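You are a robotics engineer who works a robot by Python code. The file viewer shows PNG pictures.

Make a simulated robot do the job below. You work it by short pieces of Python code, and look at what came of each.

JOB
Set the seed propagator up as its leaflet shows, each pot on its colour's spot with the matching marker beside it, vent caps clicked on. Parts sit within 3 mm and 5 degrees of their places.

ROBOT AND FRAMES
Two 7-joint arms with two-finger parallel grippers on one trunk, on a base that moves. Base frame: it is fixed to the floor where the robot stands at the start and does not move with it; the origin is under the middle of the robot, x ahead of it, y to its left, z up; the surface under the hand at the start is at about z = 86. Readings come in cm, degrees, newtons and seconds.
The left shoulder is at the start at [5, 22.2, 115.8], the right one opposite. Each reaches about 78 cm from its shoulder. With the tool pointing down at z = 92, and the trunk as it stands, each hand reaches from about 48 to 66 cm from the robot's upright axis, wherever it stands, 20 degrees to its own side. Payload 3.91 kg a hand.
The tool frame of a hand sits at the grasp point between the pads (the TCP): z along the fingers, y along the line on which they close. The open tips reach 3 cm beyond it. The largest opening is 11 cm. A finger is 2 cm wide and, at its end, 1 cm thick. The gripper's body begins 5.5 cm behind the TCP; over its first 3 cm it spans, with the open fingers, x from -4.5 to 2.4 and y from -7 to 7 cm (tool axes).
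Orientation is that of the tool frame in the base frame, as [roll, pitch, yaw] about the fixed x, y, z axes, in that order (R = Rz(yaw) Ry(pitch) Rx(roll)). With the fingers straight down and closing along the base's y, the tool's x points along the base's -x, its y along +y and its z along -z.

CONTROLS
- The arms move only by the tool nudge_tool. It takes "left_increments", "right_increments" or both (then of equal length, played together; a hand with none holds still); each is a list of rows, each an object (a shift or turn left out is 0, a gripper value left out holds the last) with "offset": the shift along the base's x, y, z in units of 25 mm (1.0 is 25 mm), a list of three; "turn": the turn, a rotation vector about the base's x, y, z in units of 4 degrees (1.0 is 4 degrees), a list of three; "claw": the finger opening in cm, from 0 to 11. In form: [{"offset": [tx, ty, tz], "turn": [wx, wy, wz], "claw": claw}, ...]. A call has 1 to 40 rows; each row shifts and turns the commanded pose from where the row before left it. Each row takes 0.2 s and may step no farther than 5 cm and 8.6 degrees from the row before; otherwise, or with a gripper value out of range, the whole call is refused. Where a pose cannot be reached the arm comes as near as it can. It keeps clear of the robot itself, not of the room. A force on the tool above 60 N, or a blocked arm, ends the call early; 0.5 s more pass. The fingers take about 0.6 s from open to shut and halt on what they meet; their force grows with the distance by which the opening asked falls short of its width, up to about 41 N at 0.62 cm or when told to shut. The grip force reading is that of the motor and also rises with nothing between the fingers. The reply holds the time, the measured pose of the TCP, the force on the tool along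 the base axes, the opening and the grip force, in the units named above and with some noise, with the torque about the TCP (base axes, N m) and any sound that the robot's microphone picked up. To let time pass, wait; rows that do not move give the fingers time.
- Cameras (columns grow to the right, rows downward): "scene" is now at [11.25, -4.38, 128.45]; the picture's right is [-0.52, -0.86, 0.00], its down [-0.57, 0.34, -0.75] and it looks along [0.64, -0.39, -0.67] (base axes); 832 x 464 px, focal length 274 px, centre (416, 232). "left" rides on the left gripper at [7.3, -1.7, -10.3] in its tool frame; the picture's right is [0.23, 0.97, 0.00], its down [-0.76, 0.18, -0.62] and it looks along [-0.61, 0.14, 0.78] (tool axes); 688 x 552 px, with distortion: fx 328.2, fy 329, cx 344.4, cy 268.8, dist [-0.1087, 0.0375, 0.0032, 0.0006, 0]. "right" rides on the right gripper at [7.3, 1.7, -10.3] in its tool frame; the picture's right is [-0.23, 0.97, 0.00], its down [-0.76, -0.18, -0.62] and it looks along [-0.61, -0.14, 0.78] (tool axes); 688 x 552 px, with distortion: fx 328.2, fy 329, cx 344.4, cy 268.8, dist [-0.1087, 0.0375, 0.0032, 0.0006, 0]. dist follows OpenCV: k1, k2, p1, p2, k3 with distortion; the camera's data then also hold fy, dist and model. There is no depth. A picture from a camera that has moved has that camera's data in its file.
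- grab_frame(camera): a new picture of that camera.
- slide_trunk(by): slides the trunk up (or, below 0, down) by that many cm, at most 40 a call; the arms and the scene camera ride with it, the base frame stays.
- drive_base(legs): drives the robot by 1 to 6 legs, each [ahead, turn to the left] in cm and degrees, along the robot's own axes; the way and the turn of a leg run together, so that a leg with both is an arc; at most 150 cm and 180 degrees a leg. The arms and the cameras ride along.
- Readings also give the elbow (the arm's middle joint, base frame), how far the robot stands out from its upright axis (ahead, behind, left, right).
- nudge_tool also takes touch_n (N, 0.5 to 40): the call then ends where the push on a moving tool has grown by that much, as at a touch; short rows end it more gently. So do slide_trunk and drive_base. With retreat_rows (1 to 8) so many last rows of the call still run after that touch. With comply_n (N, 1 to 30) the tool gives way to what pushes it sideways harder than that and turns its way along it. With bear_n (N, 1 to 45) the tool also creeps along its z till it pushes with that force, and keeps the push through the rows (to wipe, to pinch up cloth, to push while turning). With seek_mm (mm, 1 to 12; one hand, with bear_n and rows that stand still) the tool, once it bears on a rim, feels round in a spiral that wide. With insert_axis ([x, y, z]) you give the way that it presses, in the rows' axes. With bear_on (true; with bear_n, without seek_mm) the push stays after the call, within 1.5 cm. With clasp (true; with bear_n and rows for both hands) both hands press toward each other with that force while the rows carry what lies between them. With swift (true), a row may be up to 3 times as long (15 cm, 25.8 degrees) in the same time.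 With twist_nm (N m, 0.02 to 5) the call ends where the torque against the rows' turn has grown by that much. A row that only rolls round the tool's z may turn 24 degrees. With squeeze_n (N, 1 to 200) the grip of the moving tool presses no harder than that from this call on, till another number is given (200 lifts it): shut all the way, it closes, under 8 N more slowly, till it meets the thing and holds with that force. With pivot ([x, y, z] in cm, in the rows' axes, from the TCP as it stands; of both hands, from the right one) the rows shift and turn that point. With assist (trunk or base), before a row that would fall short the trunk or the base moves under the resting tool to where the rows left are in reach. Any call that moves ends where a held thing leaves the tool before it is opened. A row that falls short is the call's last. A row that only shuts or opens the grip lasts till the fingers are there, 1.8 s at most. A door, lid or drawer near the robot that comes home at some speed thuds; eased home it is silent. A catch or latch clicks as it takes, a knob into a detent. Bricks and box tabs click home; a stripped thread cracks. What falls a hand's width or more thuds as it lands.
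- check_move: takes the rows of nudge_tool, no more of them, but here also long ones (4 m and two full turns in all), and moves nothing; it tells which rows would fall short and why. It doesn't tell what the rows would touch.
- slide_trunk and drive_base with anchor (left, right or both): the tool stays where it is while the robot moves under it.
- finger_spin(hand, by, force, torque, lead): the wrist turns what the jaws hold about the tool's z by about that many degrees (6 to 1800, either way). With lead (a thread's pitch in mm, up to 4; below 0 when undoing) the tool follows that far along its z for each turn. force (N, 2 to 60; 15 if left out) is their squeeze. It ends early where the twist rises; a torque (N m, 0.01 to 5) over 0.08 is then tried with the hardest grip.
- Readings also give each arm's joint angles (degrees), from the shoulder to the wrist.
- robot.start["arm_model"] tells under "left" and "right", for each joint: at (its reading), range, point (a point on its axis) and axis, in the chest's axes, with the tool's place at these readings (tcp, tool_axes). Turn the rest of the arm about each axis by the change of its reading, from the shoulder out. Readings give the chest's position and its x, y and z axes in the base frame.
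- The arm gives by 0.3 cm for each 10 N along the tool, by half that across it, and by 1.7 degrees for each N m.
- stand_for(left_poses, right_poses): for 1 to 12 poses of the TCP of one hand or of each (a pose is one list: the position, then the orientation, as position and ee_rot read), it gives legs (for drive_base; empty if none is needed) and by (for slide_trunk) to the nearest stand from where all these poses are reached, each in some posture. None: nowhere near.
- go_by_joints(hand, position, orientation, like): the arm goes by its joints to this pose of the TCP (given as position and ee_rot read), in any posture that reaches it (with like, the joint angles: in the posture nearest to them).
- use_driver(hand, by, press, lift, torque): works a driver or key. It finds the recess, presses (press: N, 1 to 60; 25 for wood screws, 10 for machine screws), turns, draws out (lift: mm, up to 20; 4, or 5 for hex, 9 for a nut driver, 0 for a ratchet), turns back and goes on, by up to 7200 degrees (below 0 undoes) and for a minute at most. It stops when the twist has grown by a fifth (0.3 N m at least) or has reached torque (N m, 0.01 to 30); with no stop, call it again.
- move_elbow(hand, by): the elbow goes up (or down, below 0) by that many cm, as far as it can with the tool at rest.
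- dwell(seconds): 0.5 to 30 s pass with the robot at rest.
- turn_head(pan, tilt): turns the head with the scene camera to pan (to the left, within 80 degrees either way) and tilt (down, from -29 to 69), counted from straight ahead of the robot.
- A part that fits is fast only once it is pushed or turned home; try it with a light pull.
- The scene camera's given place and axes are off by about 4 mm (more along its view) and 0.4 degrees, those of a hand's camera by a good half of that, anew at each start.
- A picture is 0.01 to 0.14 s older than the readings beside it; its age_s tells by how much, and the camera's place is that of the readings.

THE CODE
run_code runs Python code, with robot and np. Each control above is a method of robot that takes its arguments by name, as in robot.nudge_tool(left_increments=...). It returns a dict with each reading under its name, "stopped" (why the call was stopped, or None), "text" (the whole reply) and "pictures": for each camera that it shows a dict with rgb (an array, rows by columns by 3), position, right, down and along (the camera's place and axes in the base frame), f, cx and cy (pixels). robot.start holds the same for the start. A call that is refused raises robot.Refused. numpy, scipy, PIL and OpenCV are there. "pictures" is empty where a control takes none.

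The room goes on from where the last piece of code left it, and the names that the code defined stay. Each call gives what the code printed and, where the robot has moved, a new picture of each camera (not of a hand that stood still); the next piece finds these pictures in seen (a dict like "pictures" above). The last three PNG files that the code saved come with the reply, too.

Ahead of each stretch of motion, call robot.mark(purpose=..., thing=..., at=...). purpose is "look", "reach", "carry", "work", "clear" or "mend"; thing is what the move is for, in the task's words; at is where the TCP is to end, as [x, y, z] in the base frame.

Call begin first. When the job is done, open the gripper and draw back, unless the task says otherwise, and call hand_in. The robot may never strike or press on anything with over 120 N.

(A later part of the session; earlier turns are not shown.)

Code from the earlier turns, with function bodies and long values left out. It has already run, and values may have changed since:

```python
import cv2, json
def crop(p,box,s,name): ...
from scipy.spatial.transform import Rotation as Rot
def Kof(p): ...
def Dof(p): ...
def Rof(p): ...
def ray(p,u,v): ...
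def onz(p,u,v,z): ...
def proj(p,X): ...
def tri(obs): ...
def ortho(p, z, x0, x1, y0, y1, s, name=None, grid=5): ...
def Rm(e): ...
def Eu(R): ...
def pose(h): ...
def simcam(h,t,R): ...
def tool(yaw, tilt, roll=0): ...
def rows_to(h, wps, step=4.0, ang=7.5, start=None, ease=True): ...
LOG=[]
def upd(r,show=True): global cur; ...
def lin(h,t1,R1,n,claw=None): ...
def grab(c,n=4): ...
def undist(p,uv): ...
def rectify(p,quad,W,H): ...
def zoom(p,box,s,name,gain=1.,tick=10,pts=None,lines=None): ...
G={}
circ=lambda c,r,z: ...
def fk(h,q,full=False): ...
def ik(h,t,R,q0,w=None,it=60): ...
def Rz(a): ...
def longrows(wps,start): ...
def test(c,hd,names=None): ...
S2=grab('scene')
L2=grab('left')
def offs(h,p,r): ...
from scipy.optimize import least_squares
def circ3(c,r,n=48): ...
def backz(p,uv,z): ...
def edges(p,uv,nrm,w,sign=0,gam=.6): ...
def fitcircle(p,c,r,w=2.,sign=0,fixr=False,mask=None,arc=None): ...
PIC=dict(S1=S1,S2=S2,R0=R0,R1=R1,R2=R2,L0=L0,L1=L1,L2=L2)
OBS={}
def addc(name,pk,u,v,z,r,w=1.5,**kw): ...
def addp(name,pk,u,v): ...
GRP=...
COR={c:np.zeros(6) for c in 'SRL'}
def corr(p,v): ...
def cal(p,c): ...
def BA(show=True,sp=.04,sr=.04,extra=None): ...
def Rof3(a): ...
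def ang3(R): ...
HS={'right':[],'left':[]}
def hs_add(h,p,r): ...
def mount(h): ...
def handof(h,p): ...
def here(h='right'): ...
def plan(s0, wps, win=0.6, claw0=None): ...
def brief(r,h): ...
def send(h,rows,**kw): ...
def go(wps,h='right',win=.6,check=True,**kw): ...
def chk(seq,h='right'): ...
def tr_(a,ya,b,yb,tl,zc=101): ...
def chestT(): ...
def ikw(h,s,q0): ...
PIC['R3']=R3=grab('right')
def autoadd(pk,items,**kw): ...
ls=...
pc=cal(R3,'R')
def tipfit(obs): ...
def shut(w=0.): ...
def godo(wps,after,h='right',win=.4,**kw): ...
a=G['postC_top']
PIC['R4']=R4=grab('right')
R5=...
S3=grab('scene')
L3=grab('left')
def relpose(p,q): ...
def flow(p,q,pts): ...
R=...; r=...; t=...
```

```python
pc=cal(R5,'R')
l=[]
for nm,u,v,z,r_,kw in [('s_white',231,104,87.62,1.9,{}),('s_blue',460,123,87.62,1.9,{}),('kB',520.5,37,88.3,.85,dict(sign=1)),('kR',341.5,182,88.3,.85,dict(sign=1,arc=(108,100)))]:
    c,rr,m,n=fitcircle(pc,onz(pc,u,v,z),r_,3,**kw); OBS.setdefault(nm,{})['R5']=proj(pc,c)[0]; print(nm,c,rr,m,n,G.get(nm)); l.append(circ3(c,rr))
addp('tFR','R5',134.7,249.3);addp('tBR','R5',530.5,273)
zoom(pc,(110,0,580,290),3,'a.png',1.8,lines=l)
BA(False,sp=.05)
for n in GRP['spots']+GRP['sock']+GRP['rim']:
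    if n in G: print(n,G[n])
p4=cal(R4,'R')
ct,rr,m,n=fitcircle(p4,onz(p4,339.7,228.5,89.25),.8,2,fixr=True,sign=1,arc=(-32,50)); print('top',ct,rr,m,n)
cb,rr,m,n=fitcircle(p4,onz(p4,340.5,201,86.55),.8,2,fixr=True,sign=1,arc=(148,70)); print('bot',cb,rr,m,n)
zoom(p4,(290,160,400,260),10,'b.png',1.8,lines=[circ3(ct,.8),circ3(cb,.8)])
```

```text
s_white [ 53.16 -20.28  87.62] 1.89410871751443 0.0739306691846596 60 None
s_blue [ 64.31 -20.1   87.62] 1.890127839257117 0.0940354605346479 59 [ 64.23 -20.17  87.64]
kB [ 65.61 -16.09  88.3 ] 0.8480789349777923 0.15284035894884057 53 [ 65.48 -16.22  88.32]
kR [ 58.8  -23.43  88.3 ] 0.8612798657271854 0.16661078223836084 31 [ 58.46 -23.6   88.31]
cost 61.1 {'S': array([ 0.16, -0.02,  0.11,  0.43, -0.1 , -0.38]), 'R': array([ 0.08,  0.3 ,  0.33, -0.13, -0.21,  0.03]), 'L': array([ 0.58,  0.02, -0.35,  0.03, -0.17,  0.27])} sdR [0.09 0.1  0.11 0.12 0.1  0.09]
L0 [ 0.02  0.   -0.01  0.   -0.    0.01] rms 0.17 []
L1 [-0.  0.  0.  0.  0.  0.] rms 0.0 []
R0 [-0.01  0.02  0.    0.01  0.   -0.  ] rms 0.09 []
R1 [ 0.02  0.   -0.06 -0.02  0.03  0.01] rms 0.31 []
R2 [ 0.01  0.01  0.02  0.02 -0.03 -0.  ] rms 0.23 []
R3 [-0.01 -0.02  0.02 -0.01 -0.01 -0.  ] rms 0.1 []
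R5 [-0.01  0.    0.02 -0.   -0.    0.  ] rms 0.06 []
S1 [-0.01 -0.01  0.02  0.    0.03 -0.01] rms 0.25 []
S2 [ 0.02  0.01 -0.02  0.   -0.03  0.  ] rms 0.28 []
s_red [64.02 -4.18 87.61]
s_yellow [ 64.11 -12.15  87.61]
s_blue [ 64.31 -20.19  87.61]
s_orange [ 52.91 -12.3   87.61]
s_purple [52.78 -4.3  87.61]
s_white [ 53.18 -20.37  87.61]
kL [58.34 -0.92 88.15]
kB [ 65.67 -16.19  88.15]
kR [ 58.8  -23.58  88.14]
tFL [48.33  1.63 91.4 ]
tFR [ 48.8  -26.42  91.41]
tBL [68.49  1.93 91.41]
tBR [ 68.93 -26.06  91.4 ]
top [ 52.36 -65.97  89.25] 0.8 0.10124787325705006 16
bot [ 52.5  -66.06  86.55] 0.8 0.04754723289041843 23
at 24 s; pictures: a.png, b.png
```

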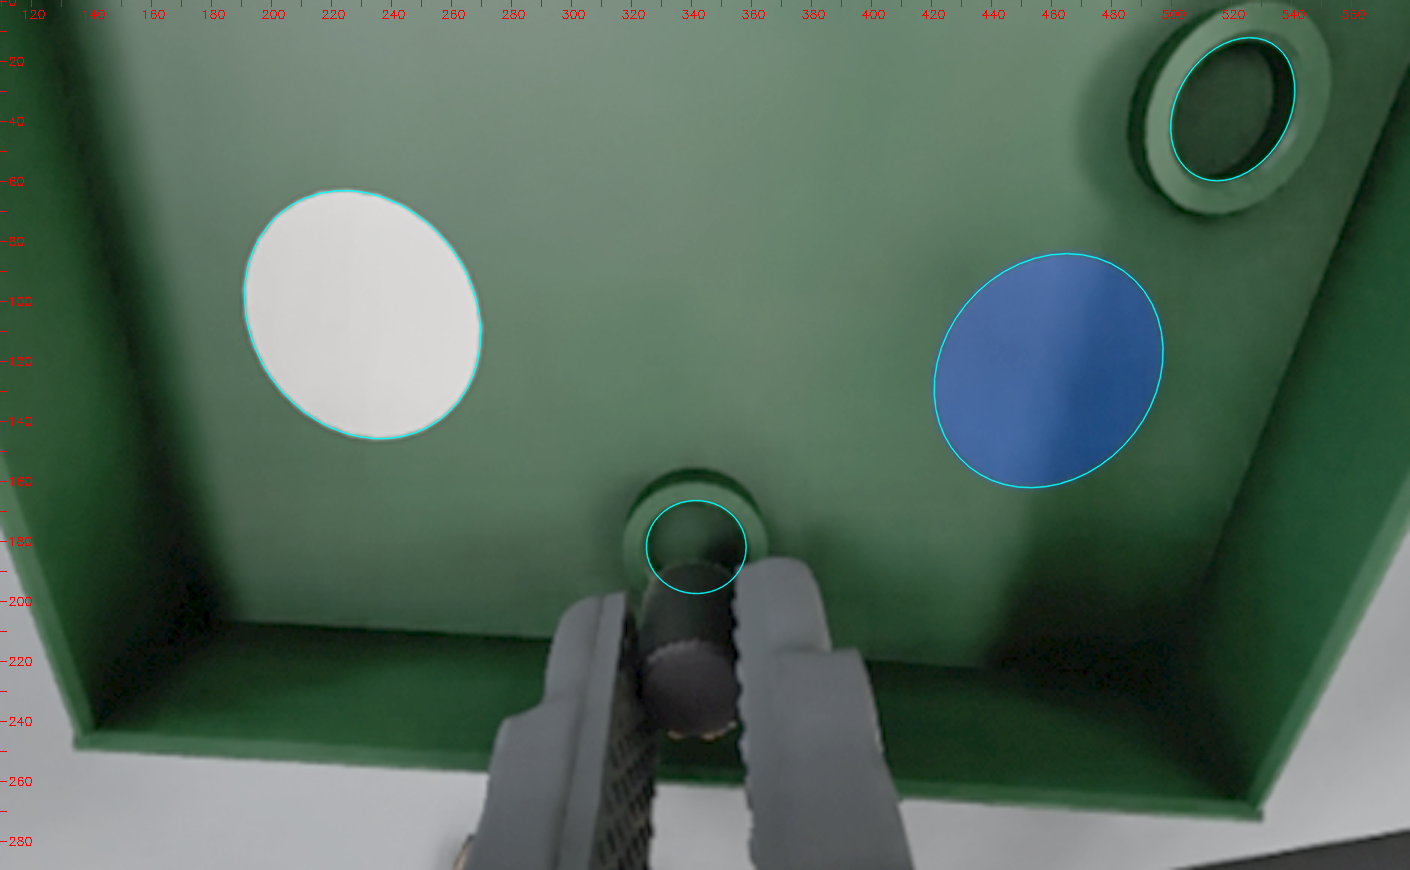

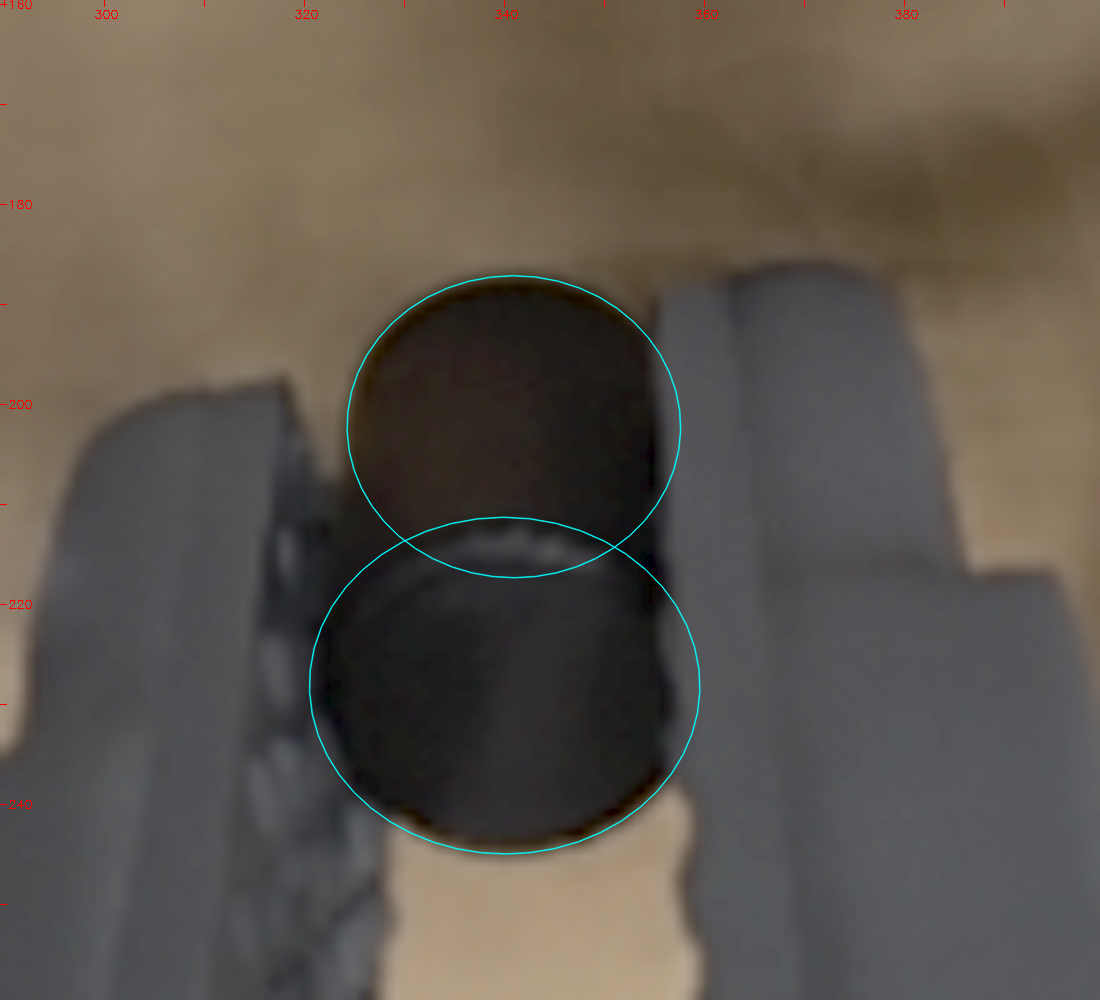

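```python
def inhand(p,X,h='right'):
    t,R=handof(h,p); return R.T@(np.array(X)-t)
def world(p,q,h='right'):
    t,R=handof(h,p); return t+R@q
pm=(ct+cb)/2
qb=inhand(R4,[pm[0],pm[1],86.55]); qt=inhand(R4,[pm[0],pm[1],89.25]); print(qb,qt,G['postC_top'],G['corner_nr'])
print('post now',world(R5,qb),world(R5,qt),'socket',G['kR'])
def aim(q,X,ang):
    ang=list(ang)+[0]*(3-len(ang)); return tuple(np.array(X,float)-Rof3(ang)@q)+tuple(ang)
b=G['kR']; s=here()
w=aim(qb,[b[0],b[1],88.45],s[3:]); print(np.array(w)-s)
r=go([(w,5)],win=.3)
PIC['R6']=R6=grab('right'); p6=cal(R6,'R'); print('post now',world(R6,qb))
l=[]
for nm,r_,kw in [('s_white',1.9,{}),('s_blue',1.9,{})]:
    c,rr,m,n=fitcircle(p6,G[nm],r_,3,**kw); print(nm,c-G[nm],rr,m,n)
zoom(p6,(290,150,400,260),10,'b.png',1.8,lines=[circ3(b,.85),circ3(b,1.25),circ3(world(R6,qb),.8)])
```

```text
[-0.23 -0.02  4.06] [-0.21 -0.01  1.36] [ 52.51 -65.85  89.18] [ 34.94 -85.17  86.44]
post now [ 58.79 -23.71  90.01] [ 58.8  -23.69  92.71] socket [ 58.8  -23.58  88.14]
[ 0.01  0.13 -1.56  0.    0.    0.  ]
t 25.0 stop None pos [58.76, -23.52, 92.57] F [0.0, -0.1, 1.3] T [-0.01, 0.02, -0.01] gap 1.47 23.8 q [70.4, 49.6, -68.8, 88.4, -102.8, 95.6, -32.5] elb [49.67, -50.66, 109.26] chest z 115.62 []
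   at [ 58.74 -23.32  92.61 -71.66   0.1   -0.02]
post now [ 58.8  -23.55  88.54]
s_white [ 0.04 -0.09  0.  ] 1.9001928252897564 0.07880230419496909 60
s_blue [ 0.11 -0.11  0.  ] 1.8986953045866806 0.142386712890121 59
at 25 s; pictures: scene, right, b.png
```

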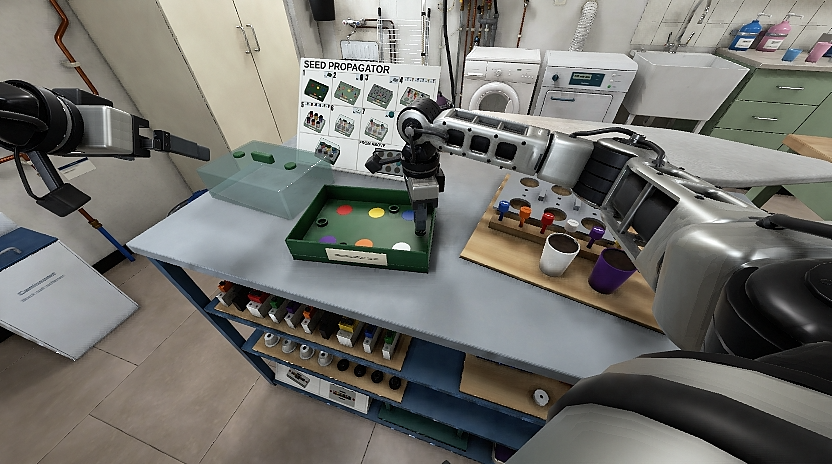

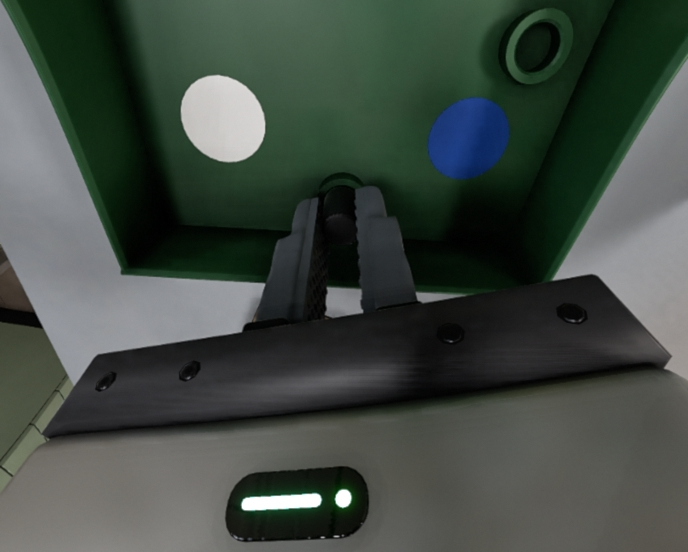

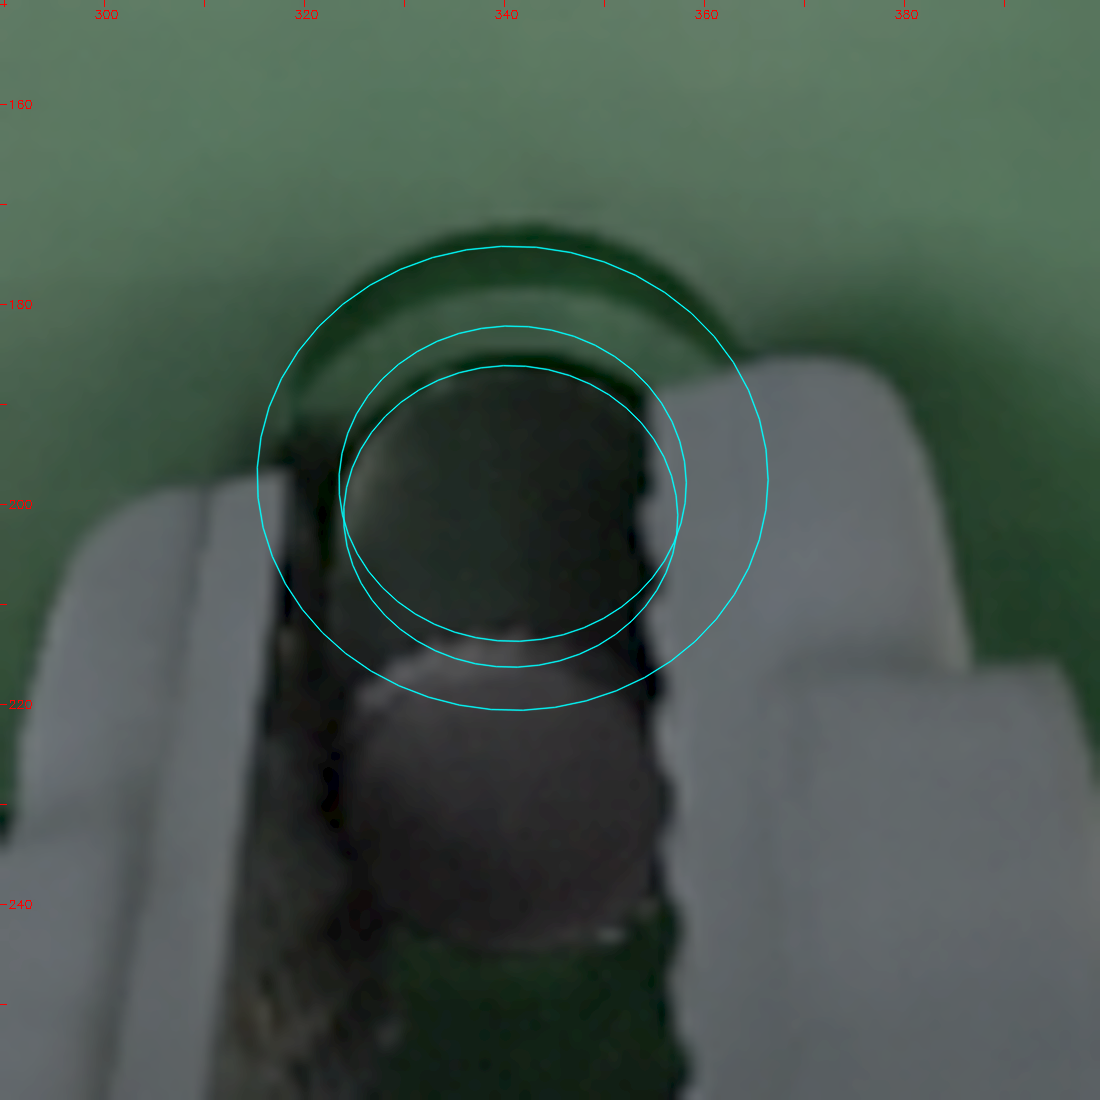

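```python
R6b=grab('right'); print(relpose(R6,R6b),R6b['age_s'],np.abs(R6b['rgb'].astype(float)-R6['rgb']).mean())
for nm,P_ in (('R5',R5),('R6',R6)):
    p=cal(P_,'R')
    for n,r_,kw in [('s_white',1.9,{}),('s_blue',1.9,{}),('kB',.85,dict(sign=1)),('kR',.85,dict(sign=1,arc=(108,55),fixr=True))]:
        c,rr,m,k=fitcircle(p,G[n],r_,4,**kw); print(nm,n,c,round(rr,3),round(m,2),k); 
        if nm=='R6' and n!='kR': OBS[n]['R6']=proj(p,c)[0]
zoom(p6,(100,230,200,300),8,'a.png',1.8,pts=[G['tFR']])
zoom(p6,(500,230,600,300),8,'b.png',1.8,pts=[G['tBR']])
zoom(cal(R5,'R'),(100,220,200,290),8,'c.png',1.8,pts=[G['tFR']])
```

```text
(array([0., 0., 0.]), array([-0., -0., -0.])) 0.103 2.453971990506685
R5 s_white [ 53.18 -20.36  87.61] 1.891 0.08 60
R5 s_blue [ 64.32 -20.18  87.61] 1.888 0.09 59
R5 kB [ 65.68 -16.17  88.15] 0.854 0.16 55
R5 kR [ 58.77 -23.56  88.14] 0.85 0.08 19
R6 s_white [ 53.22 -20.46  87.61] 1.9 0.08 60
R6 s_blue [ 64.42 -20.29  87.61] 1.899 0.14 59
R6 kB [ 65.8  -16.27  88.15] 0.858 0.16 50
R6 kR [ 58.8  -23.69  88.14] 0.85 0.19 19
at 25 s; pictures: a.png, b.png, c.png
```

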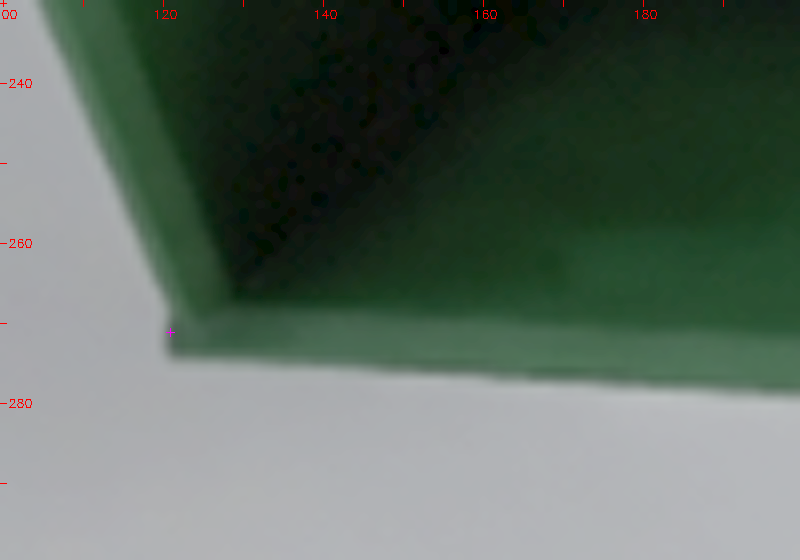

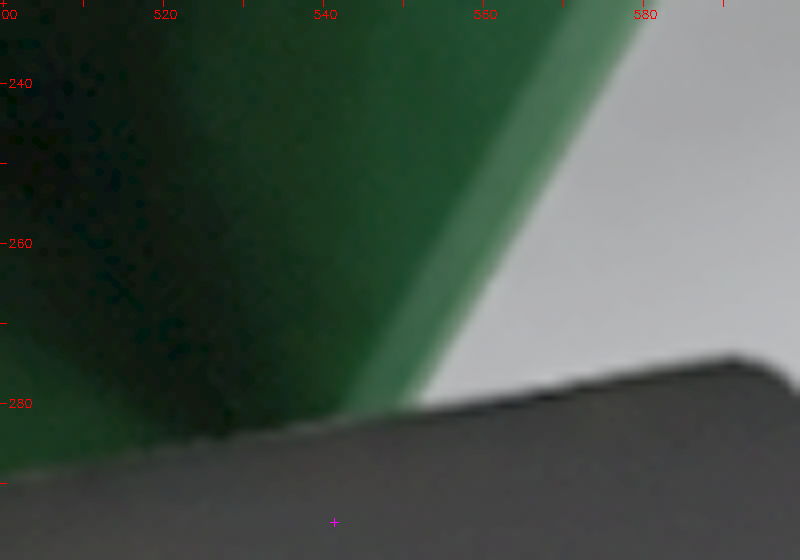

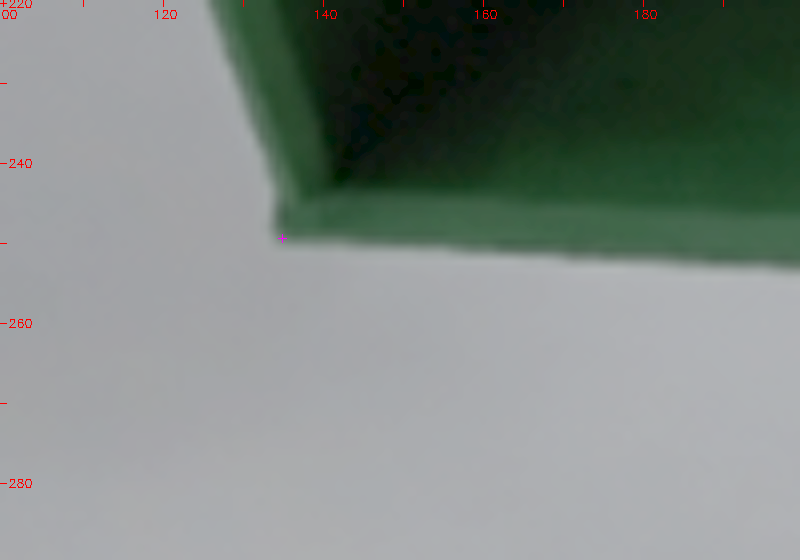

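```python
def sh(*ds): return [dict(offset=[float(x)/2.5 for x in d]) for d in ds]
robot.mark(purpose='work',thing='first post into its socket',at=[58.8,-23.5,91.6])
r=send('right',sh((.02,-.11,-.15),(0,0,-.25),(0,0,-.25),(0,0,-.2),(0,0,-.2),(0,0,-.2),(0,0,-.15)),touch_n=5)
R7=grab('right');print('post bottom',world(R7,qb))
zoom(cal(R7,'R'),(290,150,400,260),10,'b.png',1.8)
```

```text
t 26.5 stop stopped in row 5 (right hand): the force on the tool changed by as much as was asked; the commanded pose now lies on the row's line, as far along as the tool got pos [58.75, -23.37, 92.06] F [-0.2, -1.3, 0.3] T [0.0, -0.01, -0.04] gap 1.47 24.4 q [69.9, 49.5, -68.9, 87.8, -103.1, 95.0, -32.9] elb [49.79, -50.67, 109.12] chest z 115.61 ["stopped in row 5 (right hand): the force on the tool changed by as much as was asked; the commanded pose now lies on the row's line, as far along as the tool got"]
   at [ 58.74 -23.49  92.05 -71.66   0.14  -0.02]
post bottom [ 58.8  -23.72  87.99]
at 26 s; pictures: scene, right, b.png
```

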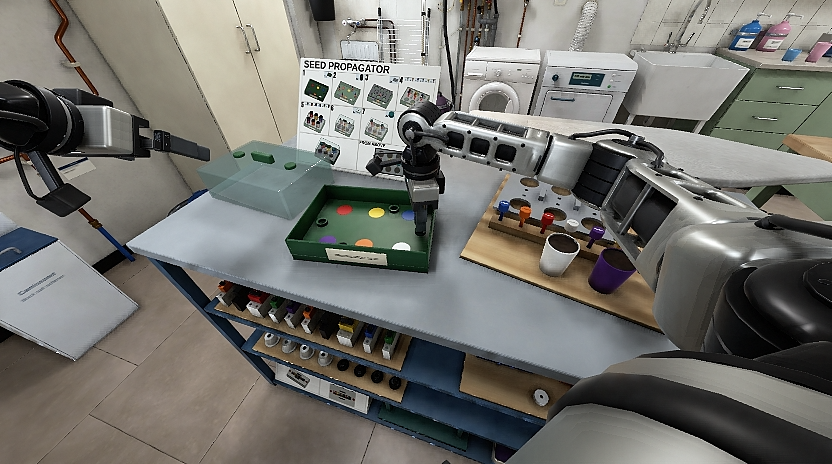

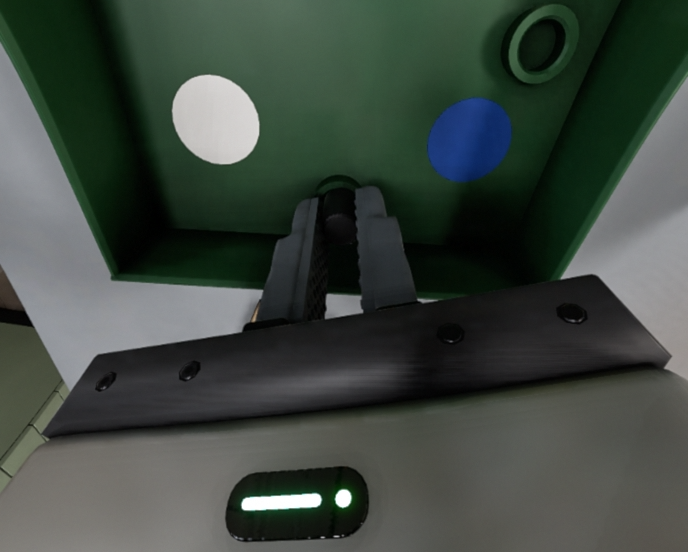

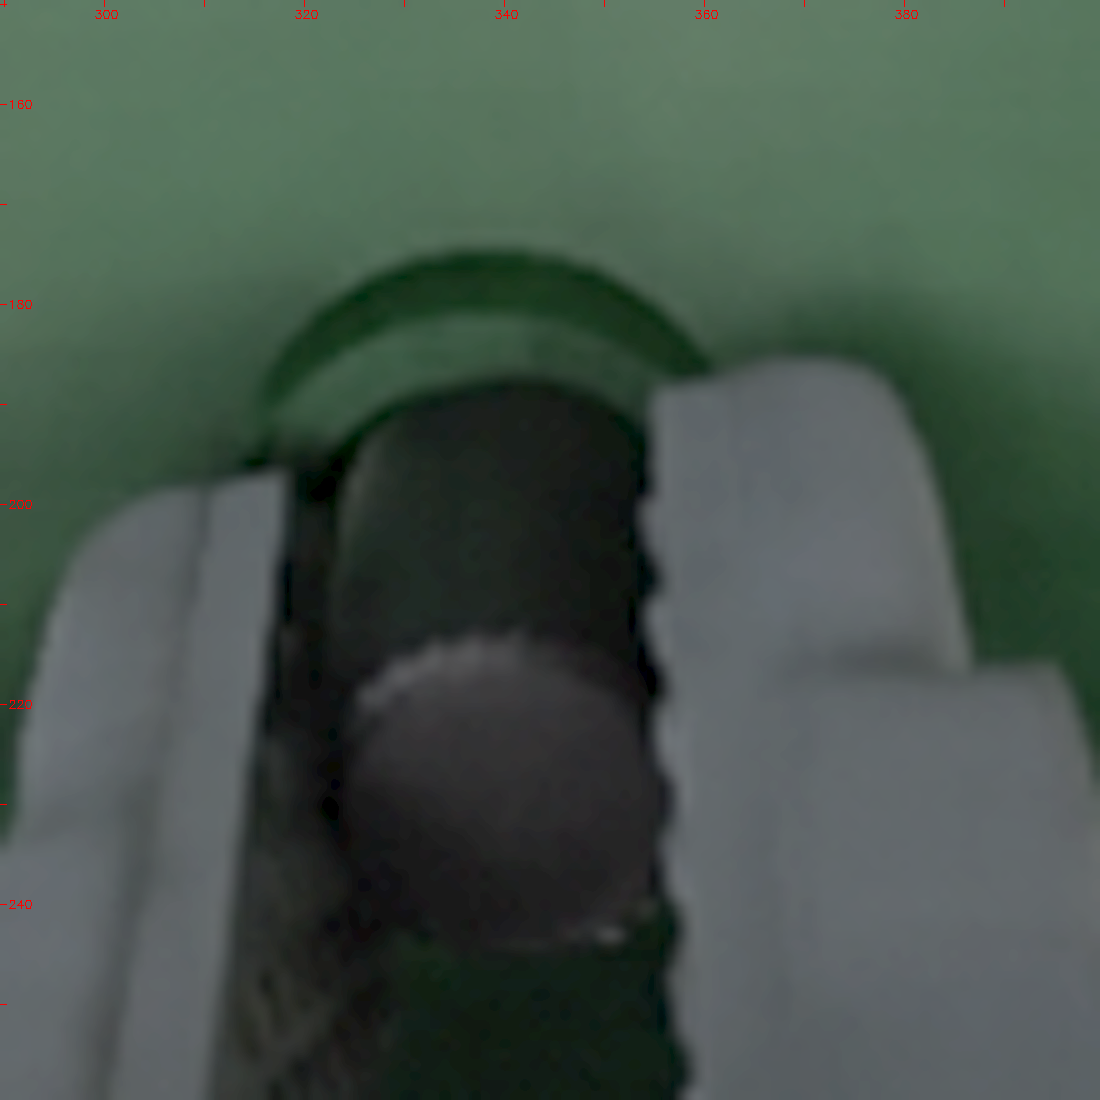

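```python
def refine(p,items,pts=(),sp=.1,sr=.12,w=4,show=True):
    # items: (name or point, r, kw); returns the camera with its pose fitted to known points
    X=[];U=[]
    for n,r_,kw in items:
        x=G[n] if isinstance(n,str) else np.array(n); c,rr,m,k=fitcircle(p,x,r_,w,**kw); X.append(x);U.append(proj(p,c)[0])
    for x,uv in pts: X.append(G[x] if isinstance(x,str) else x);U.append(uv)
    X=np.array(X);U=np.array(U)
    s=least_squares(lambda v:np.r_[((proj(corr(p,v),X)-U)/.2).ravel(),v[:3]/sp,v[3:]/sr],np.zeros(6),loss='soft_l1',f_scale=2)
    q=corr(p,s.x)
    if show: print('   refine shift',q['position']-p['position'],'rot',s.x[3:],'res',np.abs(proj(q,X)-U).max().round(2))
    return q
def ptw(pc,q,h='right'):
    # in-hand point q in the world, for a calibrated (or refitted) camera pc
    raw=corr(pc,np.zeros(6)); v=COR[h[0].upper()]
    M=Rot.from_rotvec(v[3:],degrees=True).as_matrix().T@Rof(pc); raw['right'],raw['down'],raw['along']=M; raw['position']=pc['position']-M.T@v[:3]
    return world(raw,q,h)
it=[('s_white',1.9,{}),('s_blue',1.9,{}),('kB',.85,dict(sign=1))]
for nm,P_ in (('R5',R5),('R6',R6),('R7',R7)):
    q=refine(cal(P_,'R'),it); print(nm,'post',ptw(q,qb),'tcp',ptw(q,np.zeros(3)),'socket',fitcircle(q,G['kR'],1.25,2,fixr=True,sign=-1,arc=(108,50))[0],G['kR'])
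zoom(q,(290,150,400,260),10,'b.png',1.8,lines=[circ3(G['kR'],.85),circ3(G['kR'],1.25),circ3(G['kR']-[0,0,.55],1.25)])
S4=grab('scene');print(flow(S2,S4,np.array([G['s_red'],G['s_yellow'],G['tFL'],G['bFR'],G['vR'],G['corner_nl']])))
```

```text
refine shift [ 0.   -0.01 -0.01] rot [-0.01  0.01  0.01] res 0.11
R5 post [ 58.79 -23.74  89.99] tcp [ 58.74 -23.51  94.05] socket [ 58.79 -23.64  88.14] [ 58.8  -23.58  88.14]
   refine shift [-0.07  0.07 -0.1 ] rot [-0.01 -0.01  0.08] res 0.05
R6 post [ 58.73 -23.46  88.45] tcp [ 58.68 -23.23  92.51] socket [ 58.79 -23.66  88.14] [ 58.8  -23.58  88.14]
   refine shift [ 0.08  0.17 -0.07] rot [-0.05 -0.03  0.09] res 0.24
R7 post [ 58.87 -23.53  87.92] tcp [ 58.82 -23.3   91.98] socket [ 58.78 -23.66  88.14] [ 58.8  -23.58  88.14]
[[-0.14 -0.03 -0.2  -0.07]
 [-0.14 -0.13 -0.19 -0.08]
 [-0.24 -0.14 -0.23 -0.06]
 [ 0.14 -0.19 -0.19 -0.13]
 [-0.33 -0.05 -0.23 -0.05]
 [ 0.04 -0.1  -0.18 -0.14]]
at 26 s; pictures: b.png
```

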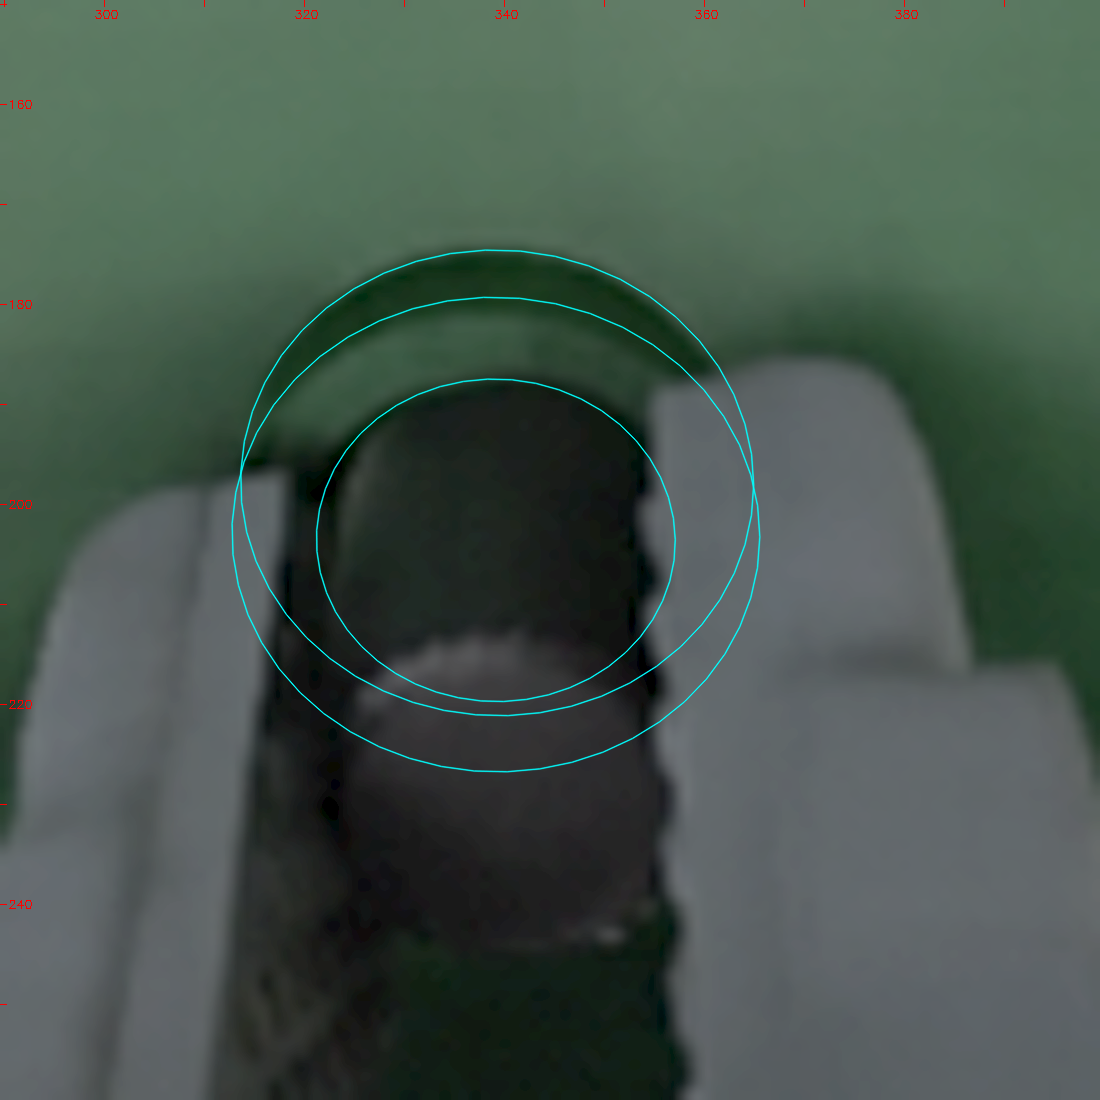

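```python
r=send('right',sh((-.08,-.08,0),(0,0,-.15),(0,0,-.15),(0,0,-.15),(0,0,-.15),(0,0,-.15),(0,0,-.1)),touch_n=8)
R8=grab('right');q=refine(cal(R8,'R'),it);print('post bottom',ptw(q,qb),'tcp',ptw(q,np.zeros(3)))
zoom(q,(290,150,400,260),10,'b.png',1.8,lines=[circ3(G['kR'],.85),circ3(G['kR'],1.2)])
```

```text
t 28.4 stop stopped in row 7 (right hand): the force on the tool changed by as much as was asked; the commanded pose now lies on the row's line, as far along as the tool got pos [58.62, -23.64, 91.82] F [-0.1, -1.9, 0.2] T [-0.08, -0.04, -0.03] gap 1.47 24.2 q [69.6, 49.8, -69.0, 88.2, -103.2, 94.9, -32.8] elb [49.86, -51.1, 108.97] chest z 115.61 ["stopped in row 7 (right hand): the force on the tool changed by as much as was asked; the commanded pose now lies on the row's line, as far along as the tool got"]
   at [ 58.74 -23.68  91.93 -71.78   0.25  -0.1 ]
   refine shift [-0.02  0.23 -0.15] rot [-0.02 -0.07  0.17] res 0.16
post bottom [ 58.77 -23.69  87.72] tcp [ 58.73 -23.45  91.78]
at 28 s; pictures: scene, b.png
```

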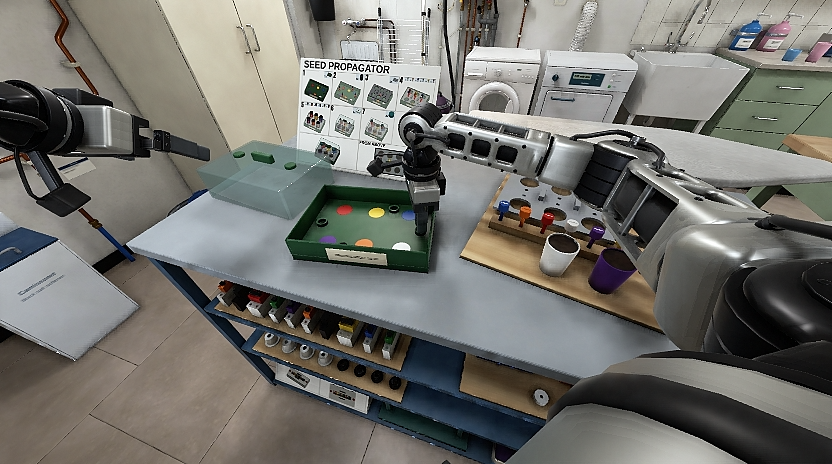

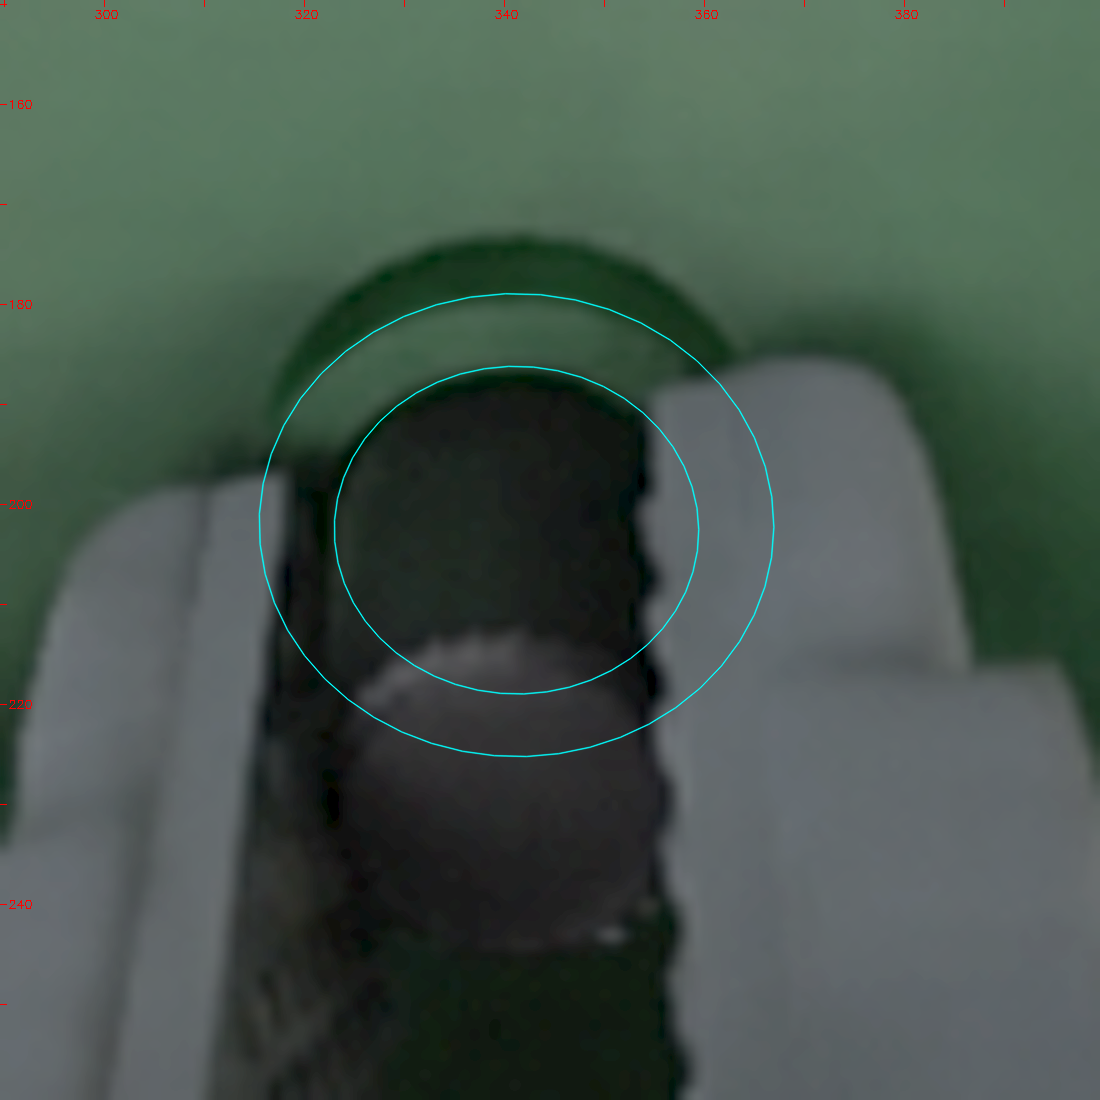

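```python
r=send('right',[dict(offset=[0,0,0])]*5,bear_n=14)
R9=grab('right');q=refine(cal(R9,'R'),it);print('post bottom',ptw(q,qb),'tcp',ptw(q,np.zeros(3)))
zoom(q,(290,150,400,260),10,'b.png',1.8,lines=[circ3(G['kR'],.85),circ3(G['kR'],1.2),circ3(ptw(q,qt),.8)])
```

```text
t 29.5 stop None pos [58.59, -23.62, 91.45] F [-0.9, -6.6, 15.4] T [-0.13, 0.11, -0.02] gap 1.47 24.4 q [69.0, 49.7, -69.1, 87.8, -103.6, 94.0, -33.1] elb [49.46, -50.78, 109.06] chest z 115.56 []
   at [ 58.72 -23.55  91.45 -71.7    0.04   0.02]
   refine shift [-0.02  0.08 -0.2 ] rot [ 0.01 -0.04  0.14] res 0.18
post bottom [ 58.76 -23.7   87.19] tcp [ 58.71 -23.47  91.25]
at 30 s; pictures: scene, right, b.png
```

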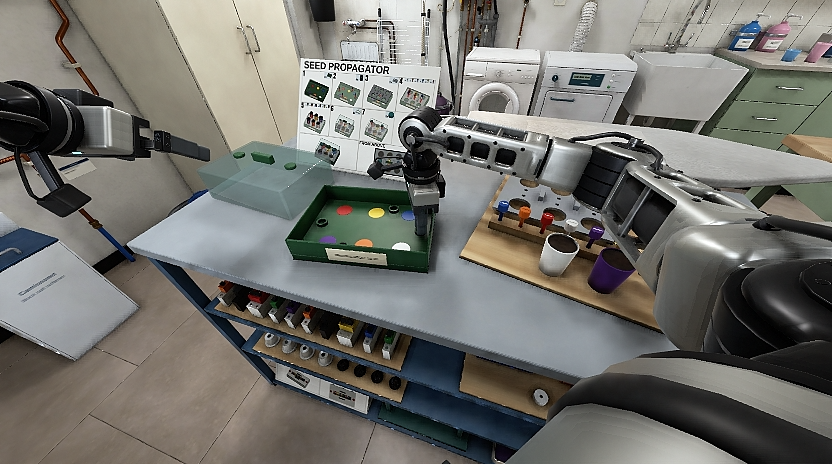

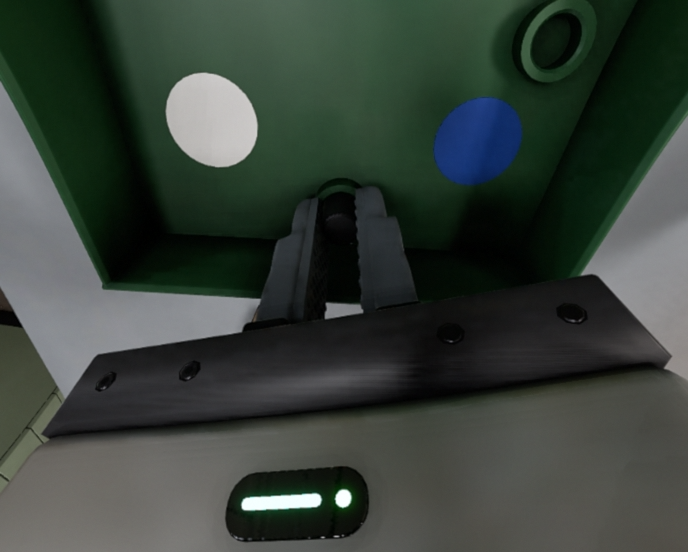

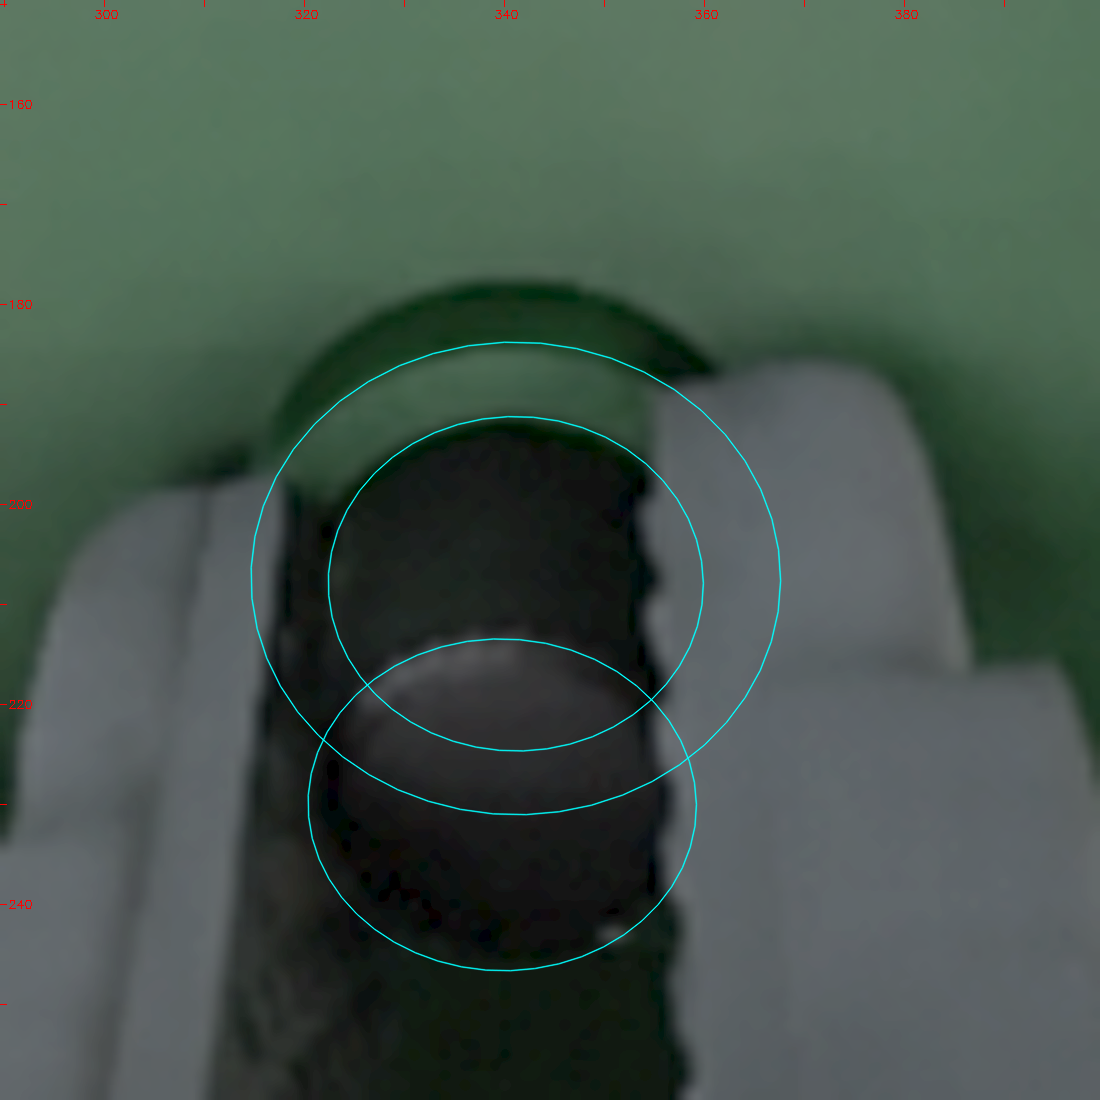

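```python
q=refine(cal(R7,'R'),it); k=G['kB']
zoom(q,(490,0,590,95),12,'a.png',2.2,lines=[circ3(k,.85),circ3(k-[0,0,.55],.85),circ3(k-[0,0,.95],.85),circ3(k,1.2),circ3(k-[0,0,.55],1.2)])
zoom(q,(490,0,590,95),12,'b.png',2.2)
```

```text
refine shift [ 0.08  0.17 -0.07] rot [-0.05 -0.03  0.09] res 0.24
at 30 s; pictures: a.png, b.png
```

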